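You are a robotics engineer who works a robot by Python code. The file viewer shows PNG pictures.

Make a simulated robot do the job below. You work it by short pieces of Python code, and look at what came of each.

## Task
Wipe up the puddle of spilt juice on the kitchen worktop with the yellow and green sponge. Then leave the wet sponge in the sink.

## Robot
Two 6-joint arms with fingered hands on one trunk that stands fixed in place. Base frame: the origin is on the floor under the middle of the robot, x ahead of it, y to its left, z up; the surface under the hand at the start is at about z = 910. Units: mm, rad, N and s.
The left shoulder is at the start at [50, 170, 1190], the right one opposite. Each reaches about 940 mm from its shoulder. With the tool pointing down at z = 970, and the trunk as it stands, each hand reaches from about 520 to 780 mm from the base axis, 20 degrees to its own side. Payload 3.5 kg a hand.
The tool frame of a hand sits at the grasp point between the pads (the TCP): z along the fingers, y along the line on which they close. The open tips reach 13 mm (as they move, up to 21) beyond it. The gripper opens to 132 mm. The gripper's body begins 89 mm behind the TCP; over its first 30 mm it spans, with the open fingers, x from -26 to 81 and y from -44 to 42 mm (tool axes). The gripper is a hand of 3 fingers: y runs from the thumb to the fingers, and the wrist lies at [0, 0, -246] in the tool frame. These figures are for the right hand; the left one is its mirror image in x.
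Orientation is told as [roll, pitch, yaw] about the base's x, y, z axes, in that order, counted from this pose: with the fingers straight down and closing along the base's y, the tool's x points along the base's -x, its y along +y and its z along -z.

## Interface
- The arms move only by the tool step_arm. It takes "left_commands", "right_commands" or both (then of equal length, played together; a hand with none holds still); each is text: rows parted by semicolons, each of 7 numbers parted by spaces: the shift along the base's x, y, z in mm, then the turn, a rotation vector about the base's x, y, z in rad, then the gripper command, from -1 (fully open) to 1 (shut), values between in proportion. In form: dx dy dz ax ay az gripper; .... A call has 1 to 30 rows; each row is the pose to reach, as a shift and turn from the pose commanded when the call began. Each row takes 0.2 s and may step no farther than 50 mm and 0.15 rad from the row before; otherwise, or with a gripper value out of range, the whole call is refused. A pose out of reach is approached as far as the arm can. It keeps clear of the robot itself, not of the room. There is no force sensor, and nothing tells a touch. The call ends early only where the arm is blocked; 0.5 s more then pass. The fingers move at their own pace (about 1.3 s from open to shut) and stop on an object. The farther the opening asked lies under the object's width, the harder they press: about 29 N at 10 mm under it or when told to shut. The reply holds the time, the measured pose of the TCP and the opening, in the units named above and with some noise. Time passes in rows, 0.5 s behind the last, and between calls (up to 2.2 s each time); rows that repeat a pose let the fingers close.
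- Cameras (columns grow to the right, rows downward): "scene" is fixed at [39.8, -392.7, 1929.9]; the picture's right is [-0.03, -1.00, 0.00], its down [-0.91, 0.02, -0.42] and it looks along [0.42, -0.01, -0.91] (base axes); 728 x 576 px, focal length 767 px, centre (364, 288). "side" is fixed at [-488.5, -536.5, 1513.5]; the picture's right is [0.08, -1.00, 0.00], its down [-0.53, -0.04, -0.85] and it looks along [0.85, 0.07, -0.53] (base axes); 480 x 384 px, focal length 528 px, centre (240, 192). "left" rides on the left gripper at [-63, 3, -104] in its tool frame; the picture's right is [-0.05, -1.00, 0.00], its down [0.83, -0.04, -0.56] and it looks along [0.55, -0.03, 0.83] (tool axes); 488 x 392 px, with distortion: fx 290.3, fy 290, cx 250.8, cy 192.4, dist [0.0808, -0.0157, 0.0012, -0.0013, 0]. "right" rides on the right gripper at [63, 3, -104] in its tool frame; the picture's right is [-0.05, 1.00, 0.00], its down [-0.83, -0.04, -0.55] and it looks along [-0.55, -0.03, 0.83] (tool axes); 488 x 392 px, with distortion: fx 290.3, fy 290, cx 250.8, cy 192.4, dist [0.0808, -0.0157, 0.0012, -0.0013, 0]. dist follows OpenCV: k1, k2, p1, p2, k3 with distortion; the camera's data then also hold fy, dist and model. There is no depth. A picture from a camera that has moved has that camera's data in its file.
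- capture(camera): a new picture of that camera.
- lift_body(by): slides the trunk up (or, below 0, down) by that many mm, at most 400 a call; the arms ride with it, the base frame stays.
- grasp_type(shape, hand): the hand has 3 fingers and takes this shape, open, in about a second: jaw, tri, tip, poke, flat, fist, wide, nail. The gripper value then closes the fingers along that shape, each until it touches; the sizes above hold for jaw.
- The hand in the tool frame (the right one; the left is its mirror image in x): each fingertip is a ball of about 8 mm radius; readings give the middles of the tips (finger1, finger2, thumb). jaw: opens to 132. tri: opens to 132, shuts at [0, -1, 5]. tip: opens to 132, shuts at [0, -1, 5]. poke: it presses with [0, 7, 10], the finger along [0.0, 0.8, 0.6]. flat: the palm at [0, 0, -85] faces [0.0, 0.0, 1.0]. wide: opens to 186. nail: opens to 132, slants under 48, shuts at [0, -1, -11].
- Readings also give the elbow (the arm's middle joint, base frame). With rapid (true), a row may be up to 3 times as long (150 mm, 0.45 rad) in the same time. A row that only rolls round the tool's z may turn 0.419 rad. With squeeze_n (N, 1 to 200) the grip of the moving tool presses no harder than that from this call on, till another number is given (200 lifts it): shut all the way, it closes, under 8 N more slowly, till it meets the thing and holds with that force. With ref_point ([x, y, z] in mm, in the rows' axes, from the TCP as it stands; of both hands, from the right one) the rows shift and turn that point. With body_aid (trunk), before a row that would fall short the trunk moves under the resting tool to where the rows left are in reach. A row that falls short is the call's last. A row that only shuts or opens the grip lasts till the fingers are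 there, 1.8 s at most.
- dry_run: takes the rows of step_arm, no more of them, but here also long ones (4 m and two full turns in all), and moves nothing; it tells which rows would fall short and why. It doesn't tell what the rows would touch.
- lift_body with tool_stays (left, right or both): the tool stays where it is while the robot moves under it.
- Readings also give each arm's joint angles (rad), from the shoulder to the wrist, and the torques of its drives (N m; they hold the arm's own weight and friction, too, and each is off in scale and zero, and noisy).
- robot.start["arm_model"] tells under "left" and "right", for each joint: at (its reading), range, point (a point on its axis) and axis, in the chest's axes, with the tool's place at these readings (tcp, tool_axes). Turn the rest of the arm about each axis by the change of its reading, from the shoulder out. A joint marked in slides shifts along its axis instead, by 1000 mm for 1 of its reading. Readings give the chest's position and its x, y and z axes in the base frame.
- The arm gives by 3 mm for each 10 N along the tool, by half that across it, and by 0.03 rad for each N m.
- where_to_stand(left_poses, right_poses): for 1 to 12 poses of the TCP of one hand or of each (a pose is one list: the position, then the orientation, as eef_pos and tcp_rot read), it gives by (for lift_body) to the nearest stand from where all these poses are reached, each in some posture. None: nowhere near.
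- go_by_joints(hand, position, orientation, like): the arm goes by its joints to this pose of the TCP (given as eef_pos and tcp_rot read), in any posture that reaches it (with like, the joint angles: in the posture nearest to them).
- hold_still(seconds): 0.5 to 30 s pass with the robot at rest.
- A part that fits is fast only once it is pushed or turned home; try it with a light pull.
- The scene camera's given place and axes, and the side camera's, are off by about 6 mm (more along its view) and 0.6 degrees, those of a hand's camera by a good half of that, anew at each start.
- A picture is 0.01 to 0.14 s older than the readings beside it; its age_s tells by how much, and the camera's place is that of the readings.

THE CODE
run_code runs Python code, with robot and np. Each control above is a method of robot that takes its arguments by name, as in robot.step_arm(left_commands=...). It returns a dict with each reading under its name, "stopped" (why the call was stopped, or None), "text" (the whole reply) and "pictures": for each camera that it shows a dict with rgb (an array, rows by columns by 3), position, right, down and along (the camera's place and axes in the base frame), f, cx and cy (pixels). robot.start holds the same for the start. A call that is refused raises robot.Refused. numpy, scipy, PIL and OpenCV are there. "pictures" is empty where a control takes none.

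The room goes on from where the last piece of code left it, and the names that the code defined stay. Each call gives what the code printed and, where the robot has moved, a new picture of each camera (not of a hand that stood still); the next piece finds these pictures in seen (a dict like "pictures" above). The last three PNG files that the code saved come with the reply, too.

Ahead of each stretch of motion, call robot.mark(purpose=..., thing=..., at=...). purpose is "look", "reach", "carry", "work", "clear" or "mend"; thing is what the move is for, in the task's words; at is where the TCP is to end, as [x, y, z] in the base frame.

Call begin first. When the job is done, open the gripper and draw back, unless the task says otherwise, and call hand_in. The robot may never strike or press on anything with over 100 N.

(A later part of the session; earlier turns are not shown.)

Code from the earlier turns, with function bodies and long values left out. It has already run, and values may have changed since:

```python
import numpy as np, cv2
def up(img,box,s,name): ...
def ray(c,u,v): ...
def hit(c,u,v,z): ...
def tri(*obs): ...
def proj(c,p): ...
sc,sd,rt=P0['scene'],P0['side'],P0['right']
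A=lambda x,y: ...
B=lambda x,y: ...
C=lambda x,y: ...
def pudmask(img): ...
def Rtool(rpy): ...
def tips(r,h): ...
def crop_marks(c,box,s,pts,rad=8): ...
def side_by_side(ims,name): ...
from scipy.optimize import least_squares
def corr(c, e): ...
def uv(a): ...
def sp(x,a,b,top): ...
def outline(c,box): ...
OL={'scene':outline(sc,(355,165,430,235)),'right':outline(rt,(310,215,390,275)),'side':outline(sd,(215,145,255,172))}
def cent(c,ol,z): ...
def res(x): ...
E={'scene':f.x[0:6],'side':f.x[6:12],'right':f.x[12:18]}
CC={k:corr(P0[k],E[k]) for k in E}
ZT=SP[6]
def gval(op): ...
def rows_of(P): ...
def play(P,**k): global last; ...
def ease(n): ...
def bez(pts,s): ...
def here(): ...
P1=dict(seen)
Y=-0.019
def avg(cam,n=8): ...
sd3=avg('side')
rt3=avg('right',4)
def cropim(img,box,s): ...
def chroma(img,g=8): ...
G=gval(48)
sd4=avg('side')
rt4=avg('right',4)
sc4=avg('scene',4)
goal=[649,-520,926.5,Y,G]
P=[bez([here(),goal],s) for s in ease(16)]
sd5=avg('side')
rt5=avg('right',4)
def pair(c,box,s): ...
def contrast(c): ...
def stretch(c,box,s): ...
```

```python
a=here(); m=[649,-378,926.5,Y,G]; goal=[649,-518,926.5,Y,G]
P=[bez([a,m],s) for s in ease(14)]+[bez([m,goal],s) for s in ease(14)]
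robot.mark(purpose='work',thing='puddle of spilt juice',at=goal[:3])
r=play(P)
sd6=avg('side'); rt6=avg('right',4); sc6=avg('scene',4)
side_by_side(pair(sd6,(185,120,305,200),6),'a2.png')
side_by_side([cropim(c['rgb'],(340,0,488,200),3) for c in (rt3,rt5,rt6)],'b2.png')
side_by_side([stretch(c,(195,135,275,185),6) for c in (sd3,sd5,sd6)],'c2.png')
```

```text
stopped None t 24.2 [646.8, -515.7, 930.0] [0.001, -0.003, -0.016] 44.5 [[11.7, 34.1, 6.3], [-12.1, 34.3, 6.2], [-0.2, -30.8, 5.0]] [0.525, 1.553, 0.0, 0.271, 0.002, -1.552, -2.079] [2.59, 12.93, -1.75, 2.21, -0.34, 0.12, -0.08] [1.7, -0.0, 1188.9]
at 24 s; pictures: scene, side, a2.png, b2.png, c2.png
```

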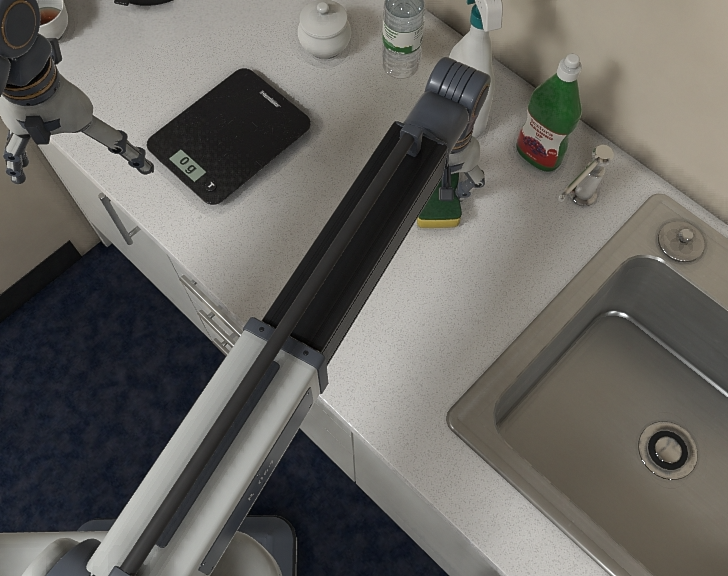

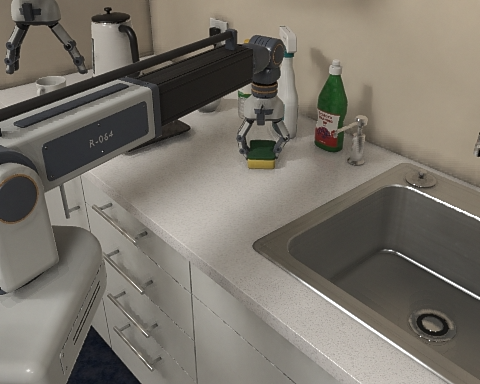

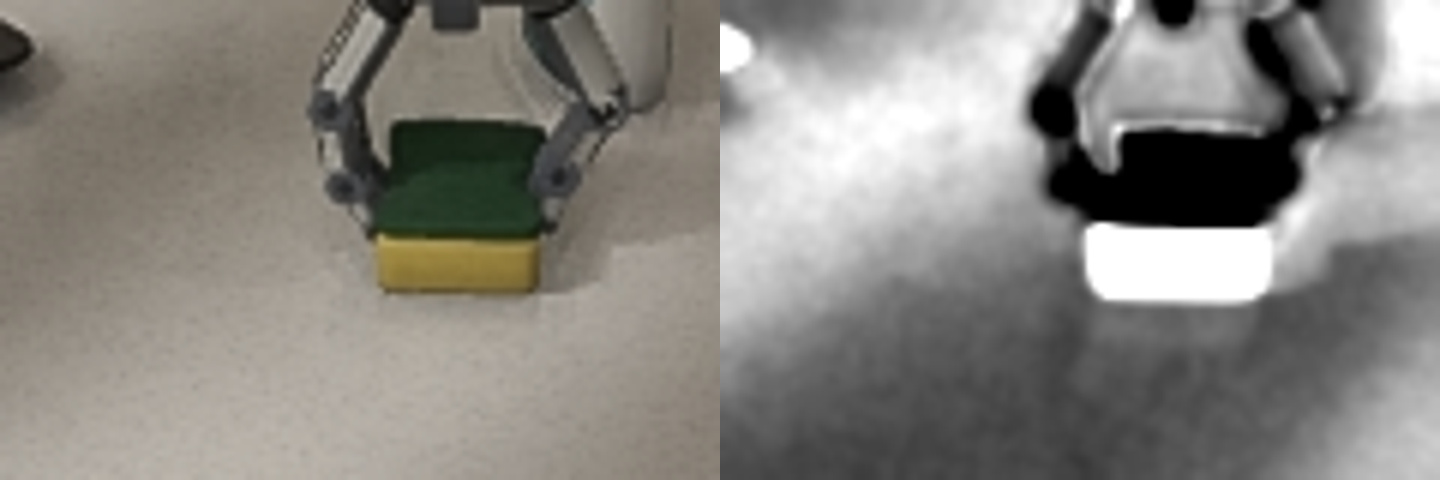

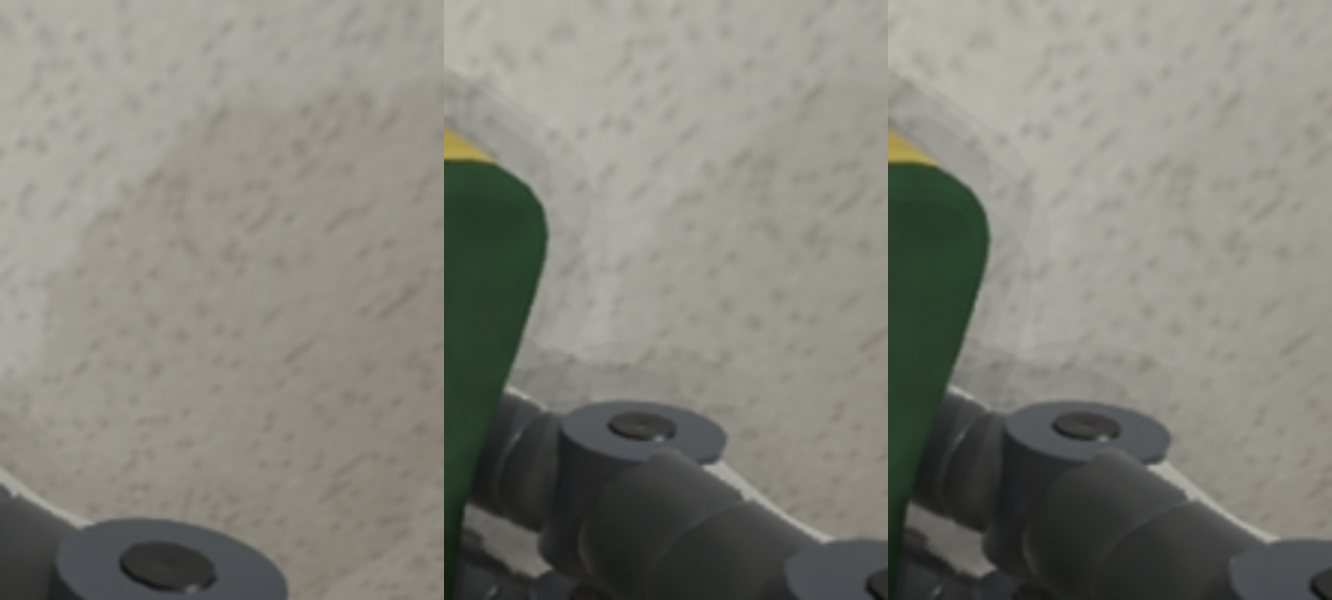

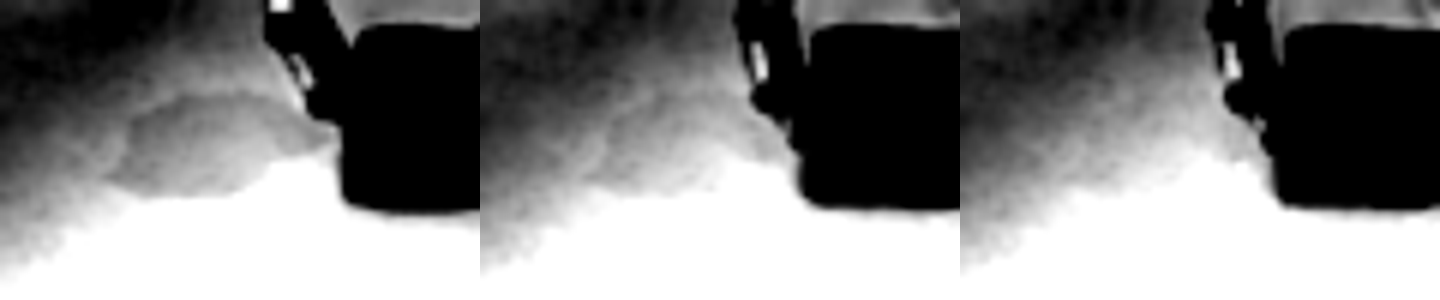

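```python
cs,cd=corr(P1['scene'],E['scene']),corr(P1['side'],E['side'])
As=lambda x,y:(420+x/3-.5,170+y/3-.5); Bs=lambda x,y:(230+x/4-.5,120+y/4-.5)
ZR=ZT+3
Lw=[hit(cs,*As(*p),ZR) for p in [(255,660),(590,300)]]; Nw=[hit(cs,*As(*p),ZR) for p in [(270,825),(690,1210)]]; Fw=[hit(cs,*As(*p),ZR) for p in [(760,290),(920,420)]]
print(Lw,Nw,Fw)
print('side left',[hit(cd,*Bs(*p),ZR) for p in [(270,465),(600,278)]],'side near',[hit(cd,*Bs(*p),ZR) for p in [(270,558),(990,1030)]])
v=(Lw[1]-Lw[0])[:2];v/=np.linalg.norm(v);u=np.array([v[1],-v[0]]);print('v',v,'u',u,np.arctan2(v[1],v[0]))
loc=lambda p:np.array([(p[:2]-Lw[0][:2])@u,(p[:2]-Nw[0][:2])@v])
dr=tri((cs,*As(744,841)),(cd,*Bs(810,820)));print('drain',dr,loc(dr[0]),'far',loc(Fw[0]),loc(Fw[1]),loc(Nw[1]))
fc=tri((cs,*As(590,430)),(cd,*Bs(635,521)));print('floor corner',fc,loc(fc[0]))
print('drain rim',tri((cs,*As(657,835)),(cd,*Bs(716,805))),tri((cs,*As(832,852)),(cd,*Bs(905,835))))
o,d=ray(cd,476,150)
for t in (850,900,950,1000,1050,1100): p=o+d*t; print('tap ray',p.round(),loc(p).round())
print('dispenser tip',tri((cs,420+570/4,787/4),(cd,230+(1327-800)/5,20+570/5)))
```

```text
[array([ 345.808, -588.584,  915.546]), array([ 525.95 , -769.16 ,  915.546])] [array([ 269.978, -588.409,  915.546]), array([ 107.173, -747.684,  915.546])] [array([ 530.173, -853.42 ,  915.546]), array([ 460.023, -917.452,  915.546])]
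side left [array([ 334.54 , -590.781,  915.546]), array([ 520.701, -775.396,  915.546])] side near [array([ 263.755, -589.105,  915.546]), array([  21.568, -831.131,  915.546])]
v [ 0.706 -0.708] u [-0.708 -0.706] -0.786602478994088
drain (array([ 298.5, -869.1,  736.6]), [0.3, 0.3]) [231.608 218.861] far [ 56.52  371.381] [151.405 367.169] [281.309  -2.222]
floor corner (array([ 526.8, -820.1,  745.8]), [0.0, 0.0]) [ 35.375 345.409]
drain rim (array([ 301.3, -822.7,  740.9]), [0.2, 0.2]) (array([ 292.3, -914.1,  735.8]), [0.3, 0.3])
tap ray [ 226. -836. 1163.] [259. 144.]
tap ray [ 268. -853. 1142.] [242. 186.]
tap ray [ 310. -871. 1121.] [224. 228.]
tap ray [ 352. -888. 1101.] [207. 271.]
tap ray [ 394. -906. 1080.] [190. 313.]
tap ray [ 436. -923. 1059.] [172. 355.]
dispenser tip (array([ 594.3, -676.5, 1010.1]), [0.3, 0.3])
at 24 s; pictures: none, as the robot has not moved
```

```python
TG=dr[0][:2]+(112-231.6)*u+(170-218.9)*v; print(TG); YS=-0.785
goal=[*TG,900,YS,G]
ctrl=[here(),[648,-518,1010,Y,G],[500,-520,1000,-0.3,G],[*TG+[10,10],1040,YS,G],[*TG,1000,YS,G],goal]
# even spacing along the path, eased at both ends
ss=np.linspace(0,1,400); C_=np.array([bez(ctrl,s) for s in ss]); L=np.r_[0,np.cumsum(np.linalg.norm(np.diff(C_[:,:3],axis=0),axis=1))]
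P=[np.array([np.interp(e*L[-1],L,C_[:,j]) for j in range(5)]) for e in ease(18)]
for q in P: print(q.round(2),loc(q).round(),round(np.linalg.norm(q[:2]-[594,-676])))
print(np.linalg.norm(np.diff(np.array([here()]+P)[:,:3],axis=0),axis=1).max(),np.abs(np.diff(np.array([here()]+P)[:,3])).max())
print(robot.dry_run(right_commands=rows_of(P+[[*TG,755,YS,G]]))['text'])
```

```text
[ 348.636 -750.013]
[ 648.83 -518.    930.2    -0.02    0.27] [-264.  218.] 167
[ 646.8  -518.14  941.     -0.02    0.27] [-263.  216.] 166
[ 638.38 -519.41  956.69   -0.04    0.27] [-256.  211.] 163
[ 620.35 -524.18  972.22   -0.08    0.27] [-240.  202.] 154
[ 594.85 -534.09  984.57   -0.14    0.27] [-215.  191.] 142
[ 564.96 -549.3   993.88   -0.21    0.27] [-183.  181.] 130
[ 532.79 -569.34 1000.78   -0.29    0.27] [-146.  172.] 123
[ 499.86 -593.41 1005.58   -0.37    0.27] [-106.  166.] 125
[ 467.4  -620.49 1008.25   -0.46    0.27] [-64. 162.] 138
[ 436.45 -649.41 1008.39   -0.54    0.27] [-21. 161.] 160
[ 407.97 -678.8  1005.14   -0.62    0.27] [ 20. 161.] 186
[ 383.04 -706.9   996.78   -0.69    0.27] [ 57. 164.] 213
[ 363.68 -730.51  980.44   -0.75    0.27] [ 88. 167.] 237
[ 353.04 -744.27  956.27   -0.77    0.27] [105. 169.] 250
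[ 349.56 -748.85  932.63   -0.78    0.27] [111. 170.] 255
[ 348.76 -749.86  914.71   -0.78    0.27] [112. 170.] 256
[ 348.64 -750.01  903.71   -0.78    0.27] [112. 170.] 256
[ 348.64 -750.01  900.     -0.78    0.27] [112. 170.] 256
42.35746714457555 0.08621113055548363
every row is in reach
right fingertips at the last pose, as now bent (base frame): [[363.0, -717.0, 751.0], [380.0, -734.0, 751.0], [326.0, -771.0, 752.0]]
at 24 s; pictures: scene, side
```

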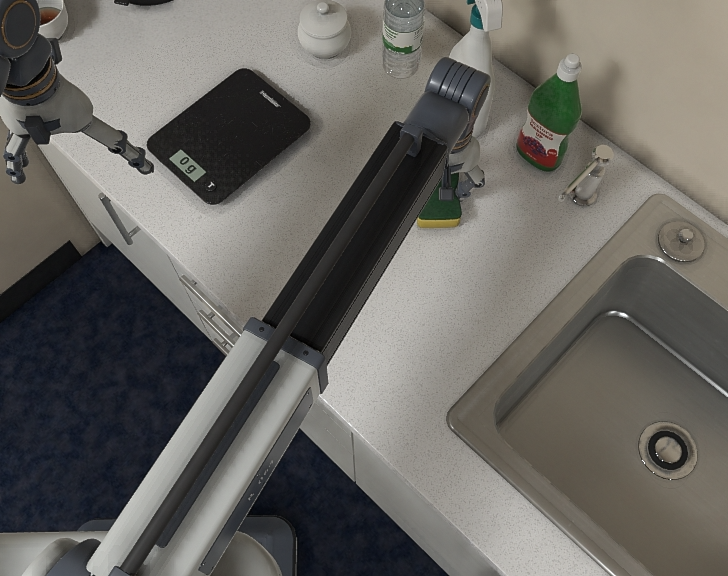

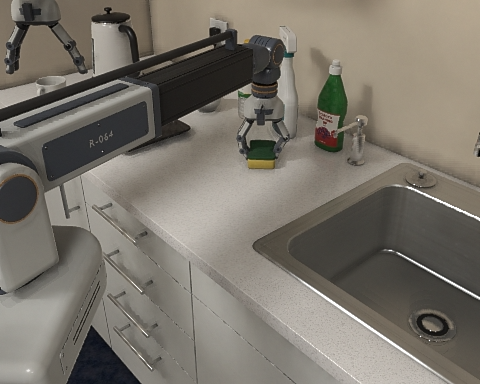

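```python
robot.mark(purpose='carry',thing='wet sponge to the sink',at=[*TG.round(1),760])
r=play(P)
sc7=avg('scene',6); sd7=avg('side',6); rt7=avg('right',3)
side_by_side(pair(sc7,(310,140,510,300),4),'a3.png')
c7=corr(rt7,E['right']); crop_marks(c7,(0,0,488,392),2,[dr[0]],rad=46).save('b3.png')
```

```text
stopped None t 28.3 [348.6, -749.8, 901.5] [-0.001, 0.002, -0.783] 45.1 [[11.7, 34.1, 6.3], [-12.1, 34.3, 6.2], [0.7, -31.5, 5.4]] [1.096, 1.51, 0.0, 0.232, -0.002, -1.511, -1.883] [1.04, 14.2, -1.14, -0.26, 0.1, -0.23, 0.05] [1.6, -0.7, 1188.8]
at 28 s; pictures: scene, right, side, a3.png, b3.png
```

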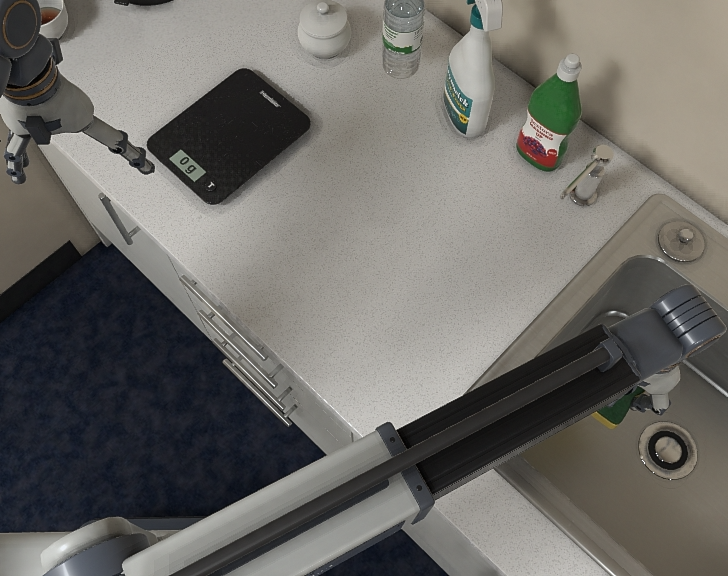

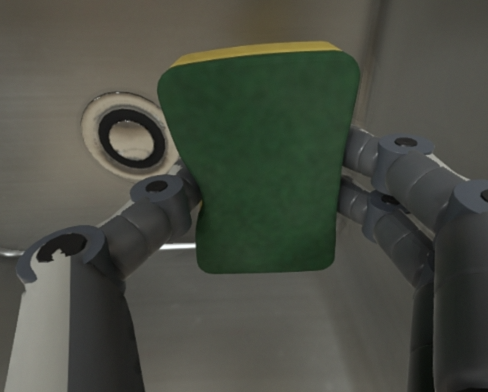

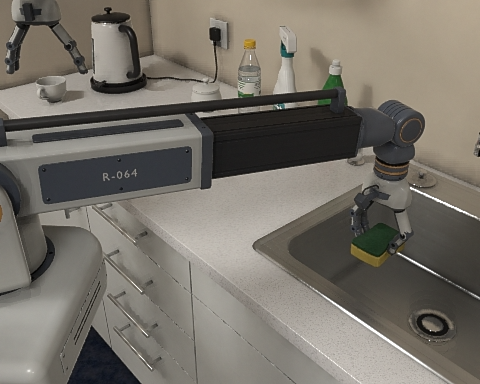

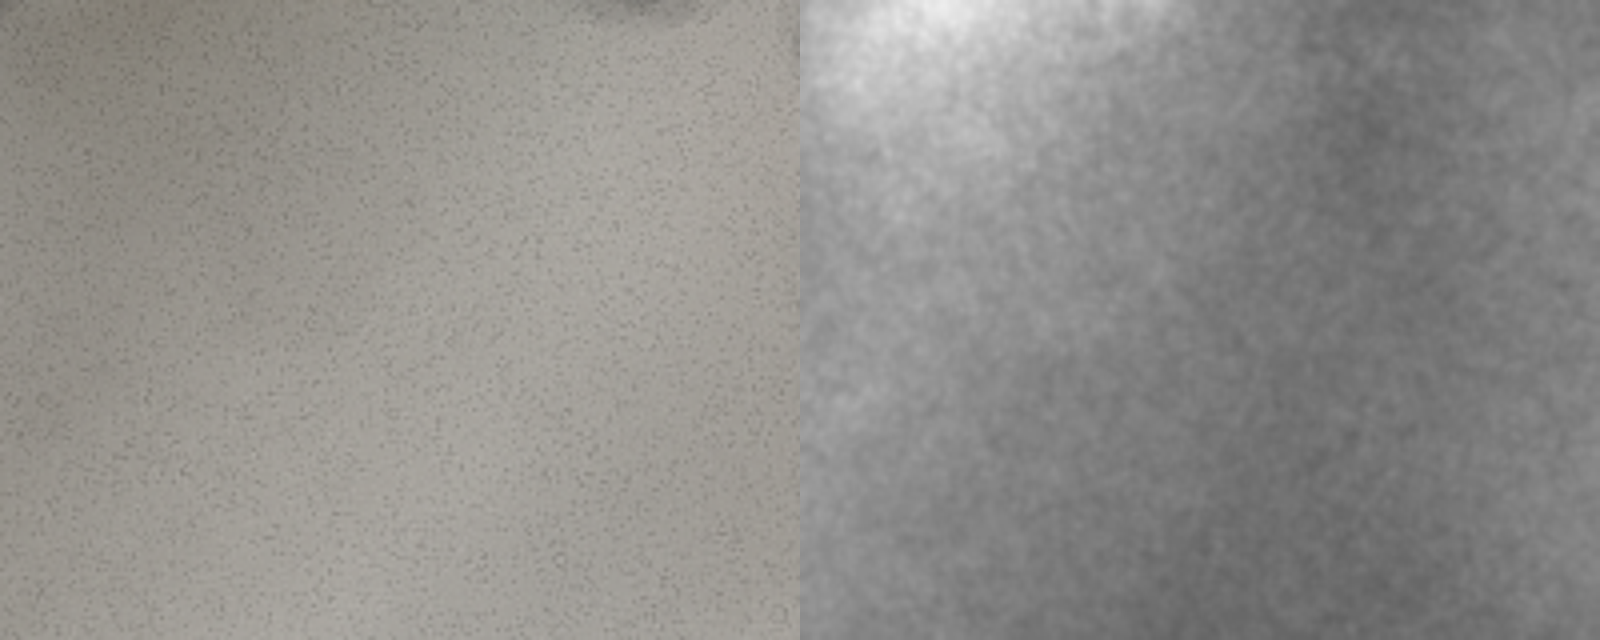

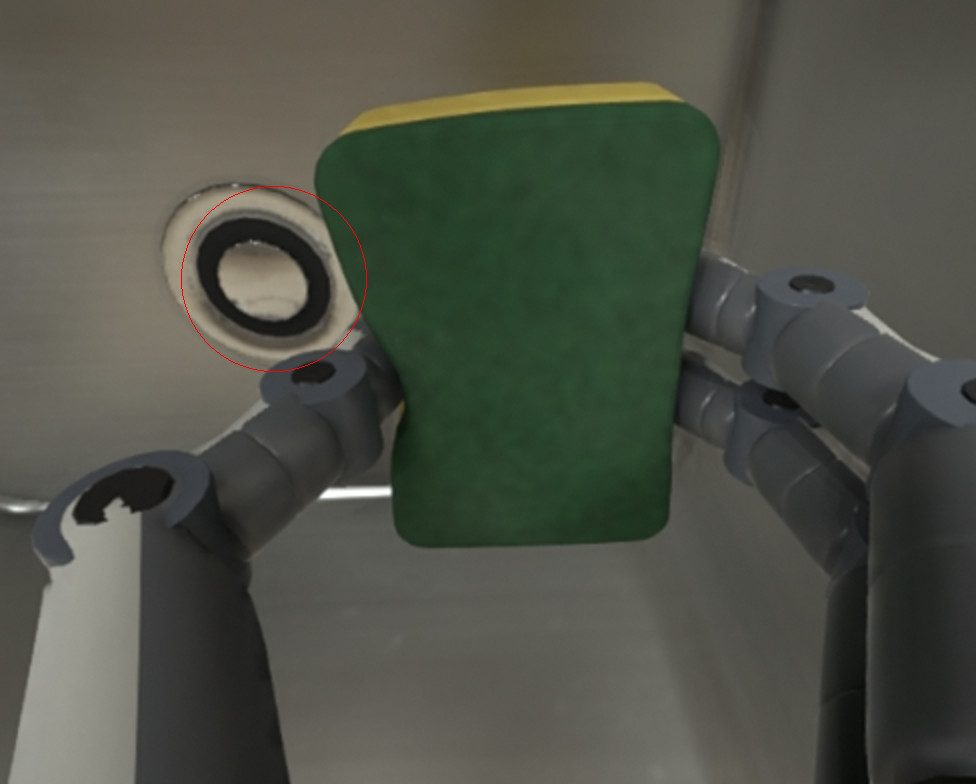

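```python
rimR=[(160,245),(175,207),(205,188),(245,182),(290,192),(170,290),(200,335),(240,362),(357,325)]
rimS=[(657,835),(668,785),(700,758),(740,754),(790,772),(823,812),(832,855),(815,903),(780,925),(740,927),(690,902)]
rimD=[(716,805),(745,770),(800,757),(860,772),(905,835),(870,878),(820,888),(750,860)]
def rr(x,sets):
    out=[]
    for c,pts in sets:
        for p in pts: out.append(np.linalg.norm(hit(c,*p,x[2])[:2]-x[:2])-x[3])
    return out
sR=(c7,[(a/2-.5,b/2-.5) for a,b in rimR]); sS=(cs,[As(*p) for p in rimS]); sD=(cd,[Bs(*p) for p in rimD])
for sets in ([sR,sS,sD],[sR,sS],[sR,sD],[sS,sD]):
    f=least_squares(rr,[298,-869,738,46],args=(sets,)); print(f.x,np.std(f.fun))
```

```text
[ 296.812 -869.27   740.57    46.065] 2.561289813306019
[ 296.454 -862.917  753.758   45.028] 1.191774072511425
[ 295.613 -870.508  740.711   46.177] 2.588594816346136
[ 299.527 -869.623  736.188   45.397] 1.5489613091065013
at 28 s; pictures: none, as the robot has not moved
```

```python
goal=[*TG,759.5,YS,G]
P=[bez([here(),goal],s) for s in ease(9)]
robot.mark(purpose='carry',thing='wet sponge to the sink',at=[*TG.round(1),759.5])
r=play(P)
side_by_side([cropim(r['pictures']['side']['rgb'],(310,220,460,350),6)],'a4.png') if 'side' in r['pictures'] else None
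```

```text
stopped None t 30.6 [347.4, -752.0, 762.6] [-0.001, 0.002, -0.783] 45.3 [[11.7, 34.1, 6.3], [-12.1, 34.3, 6.2], [-0.4, -30.4, 4.9]] [1.098, 1.302, 0.0, 0.257, 0.0, -1.304, -1.887] [1.66, 12.52, -1.11, -4.06, 0.13, -0.11, -0.05] [1.6, -0.6, 1188.9]
at 31 s; pictures: scene, right, side
```

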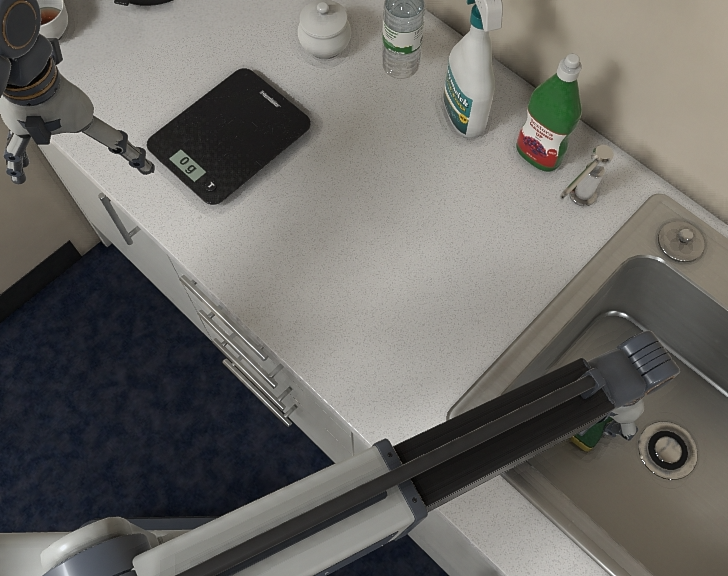

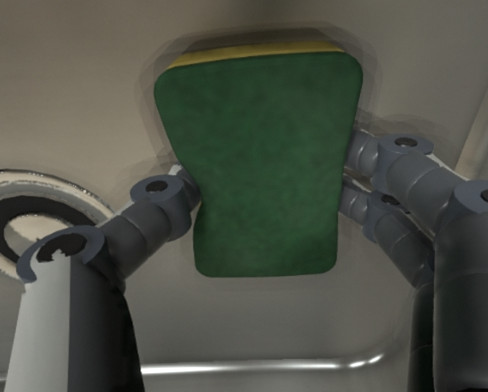

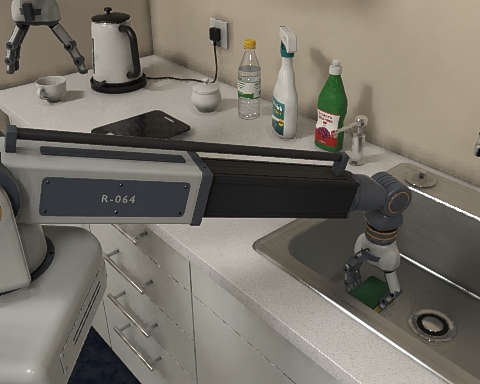

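```python
g1=gval(88)
P=[np.array([*TG,759.5,YS,g1])]
goal=[385,-665,1060,YS,-1]
ctrl=[P[0],[*TG,900,YS,g1],[*TG,1030,YS,g1],goal]
Q=[bez(ctrl,s) for s in ease(14)]
for q in Q: q[4]=g1 if q[2]<900 else -1
P+=Q
print(np.linalg.norm(np.diff(np.array(P)[:,:3],axis=0),axis=1).max()); print([(round(q[2]),round(loc(q)[0])) for q in P])
robot.mark(purpose='clear',thing='wet sponge in the sink',at=goal[:3])
r=play(P)
sc8=avg('scene',6); sd8=avg('side',4)
side_by_side([cropim(sc8['rgb'],(300,120,620,330),3)],'a5.png')
side_by_side([cropim(sd8['rgb'],(160,110,480,370),3)],'b5.png')
```

```text
39.222392709583715
[(760, 112), (765, 112), (780, 112), (805, 112), (837, 111), (874, 110), (913, 107), (951, 101), (985, 92), (1013, 80), (1033, 66), (1047, 51), (1055, 38), (1059, 29), (1060, 26)]
stopped None t 34.7 [382.3, -665.6, 1061.1] [-0.003, 0.002, -0.783] 132.1 [[12.2, 74.4, 5.4], [-12.8, 73.9, 5.7], [0.3, -75.8, 4.0]] [0.979, 1.77, 0.0, 0.188, -0.002, -1.77, -1.768] [0.87, 13.38, -1.45, 6.12, 0.3, -0.24, 0.06] [1.7, -0.6, 1188.9]
at 35 s; pictures: scene, right, side, a5.png, b5.png
```

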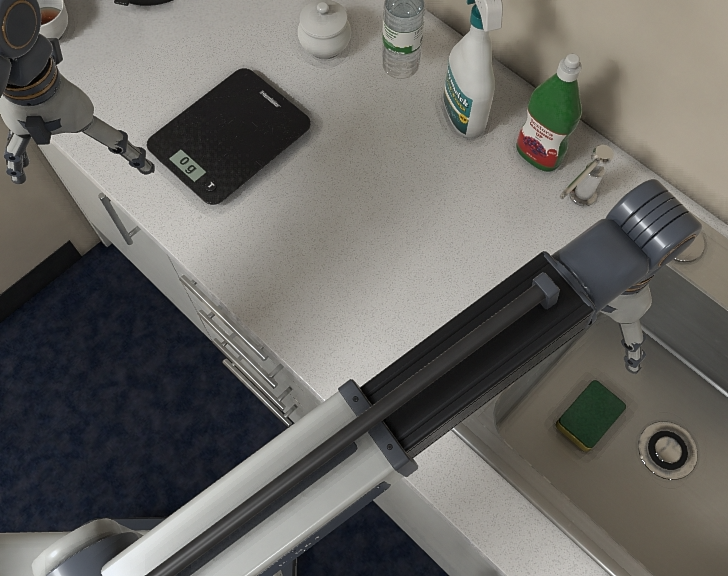

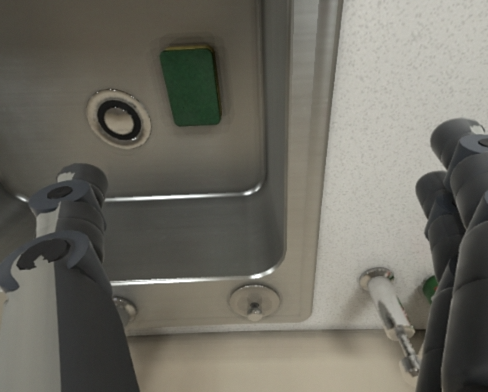

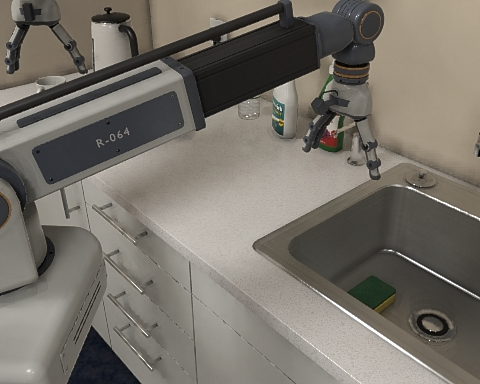

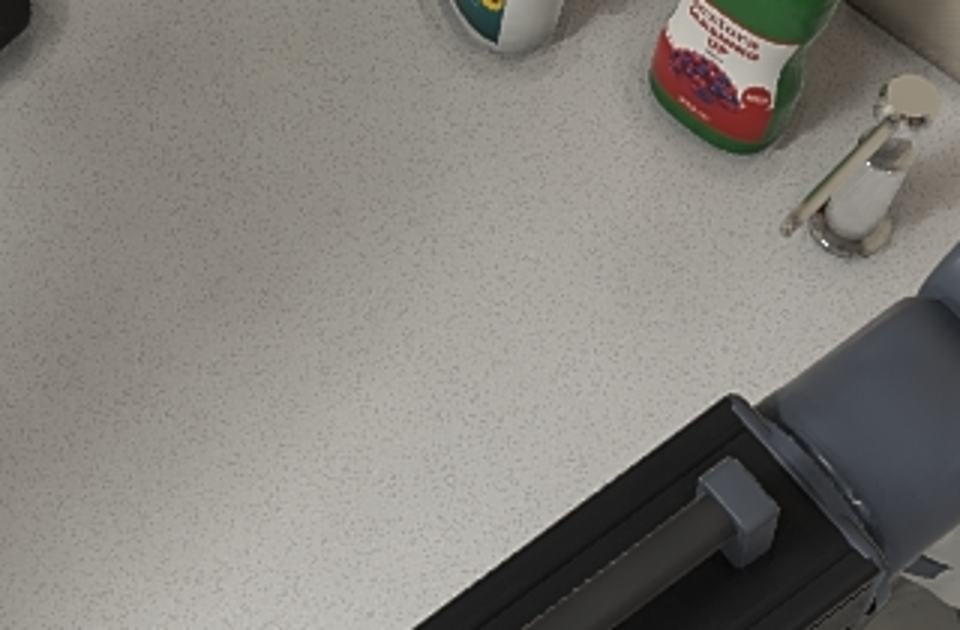

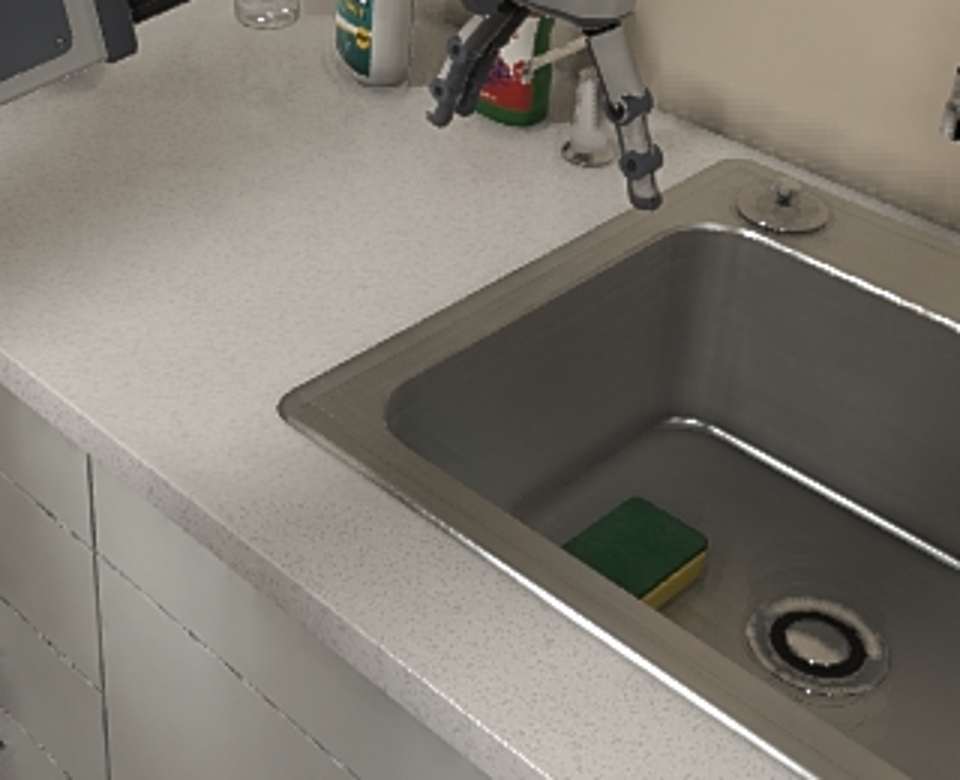

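Request:
hand_in()

```text
Handed in.
```

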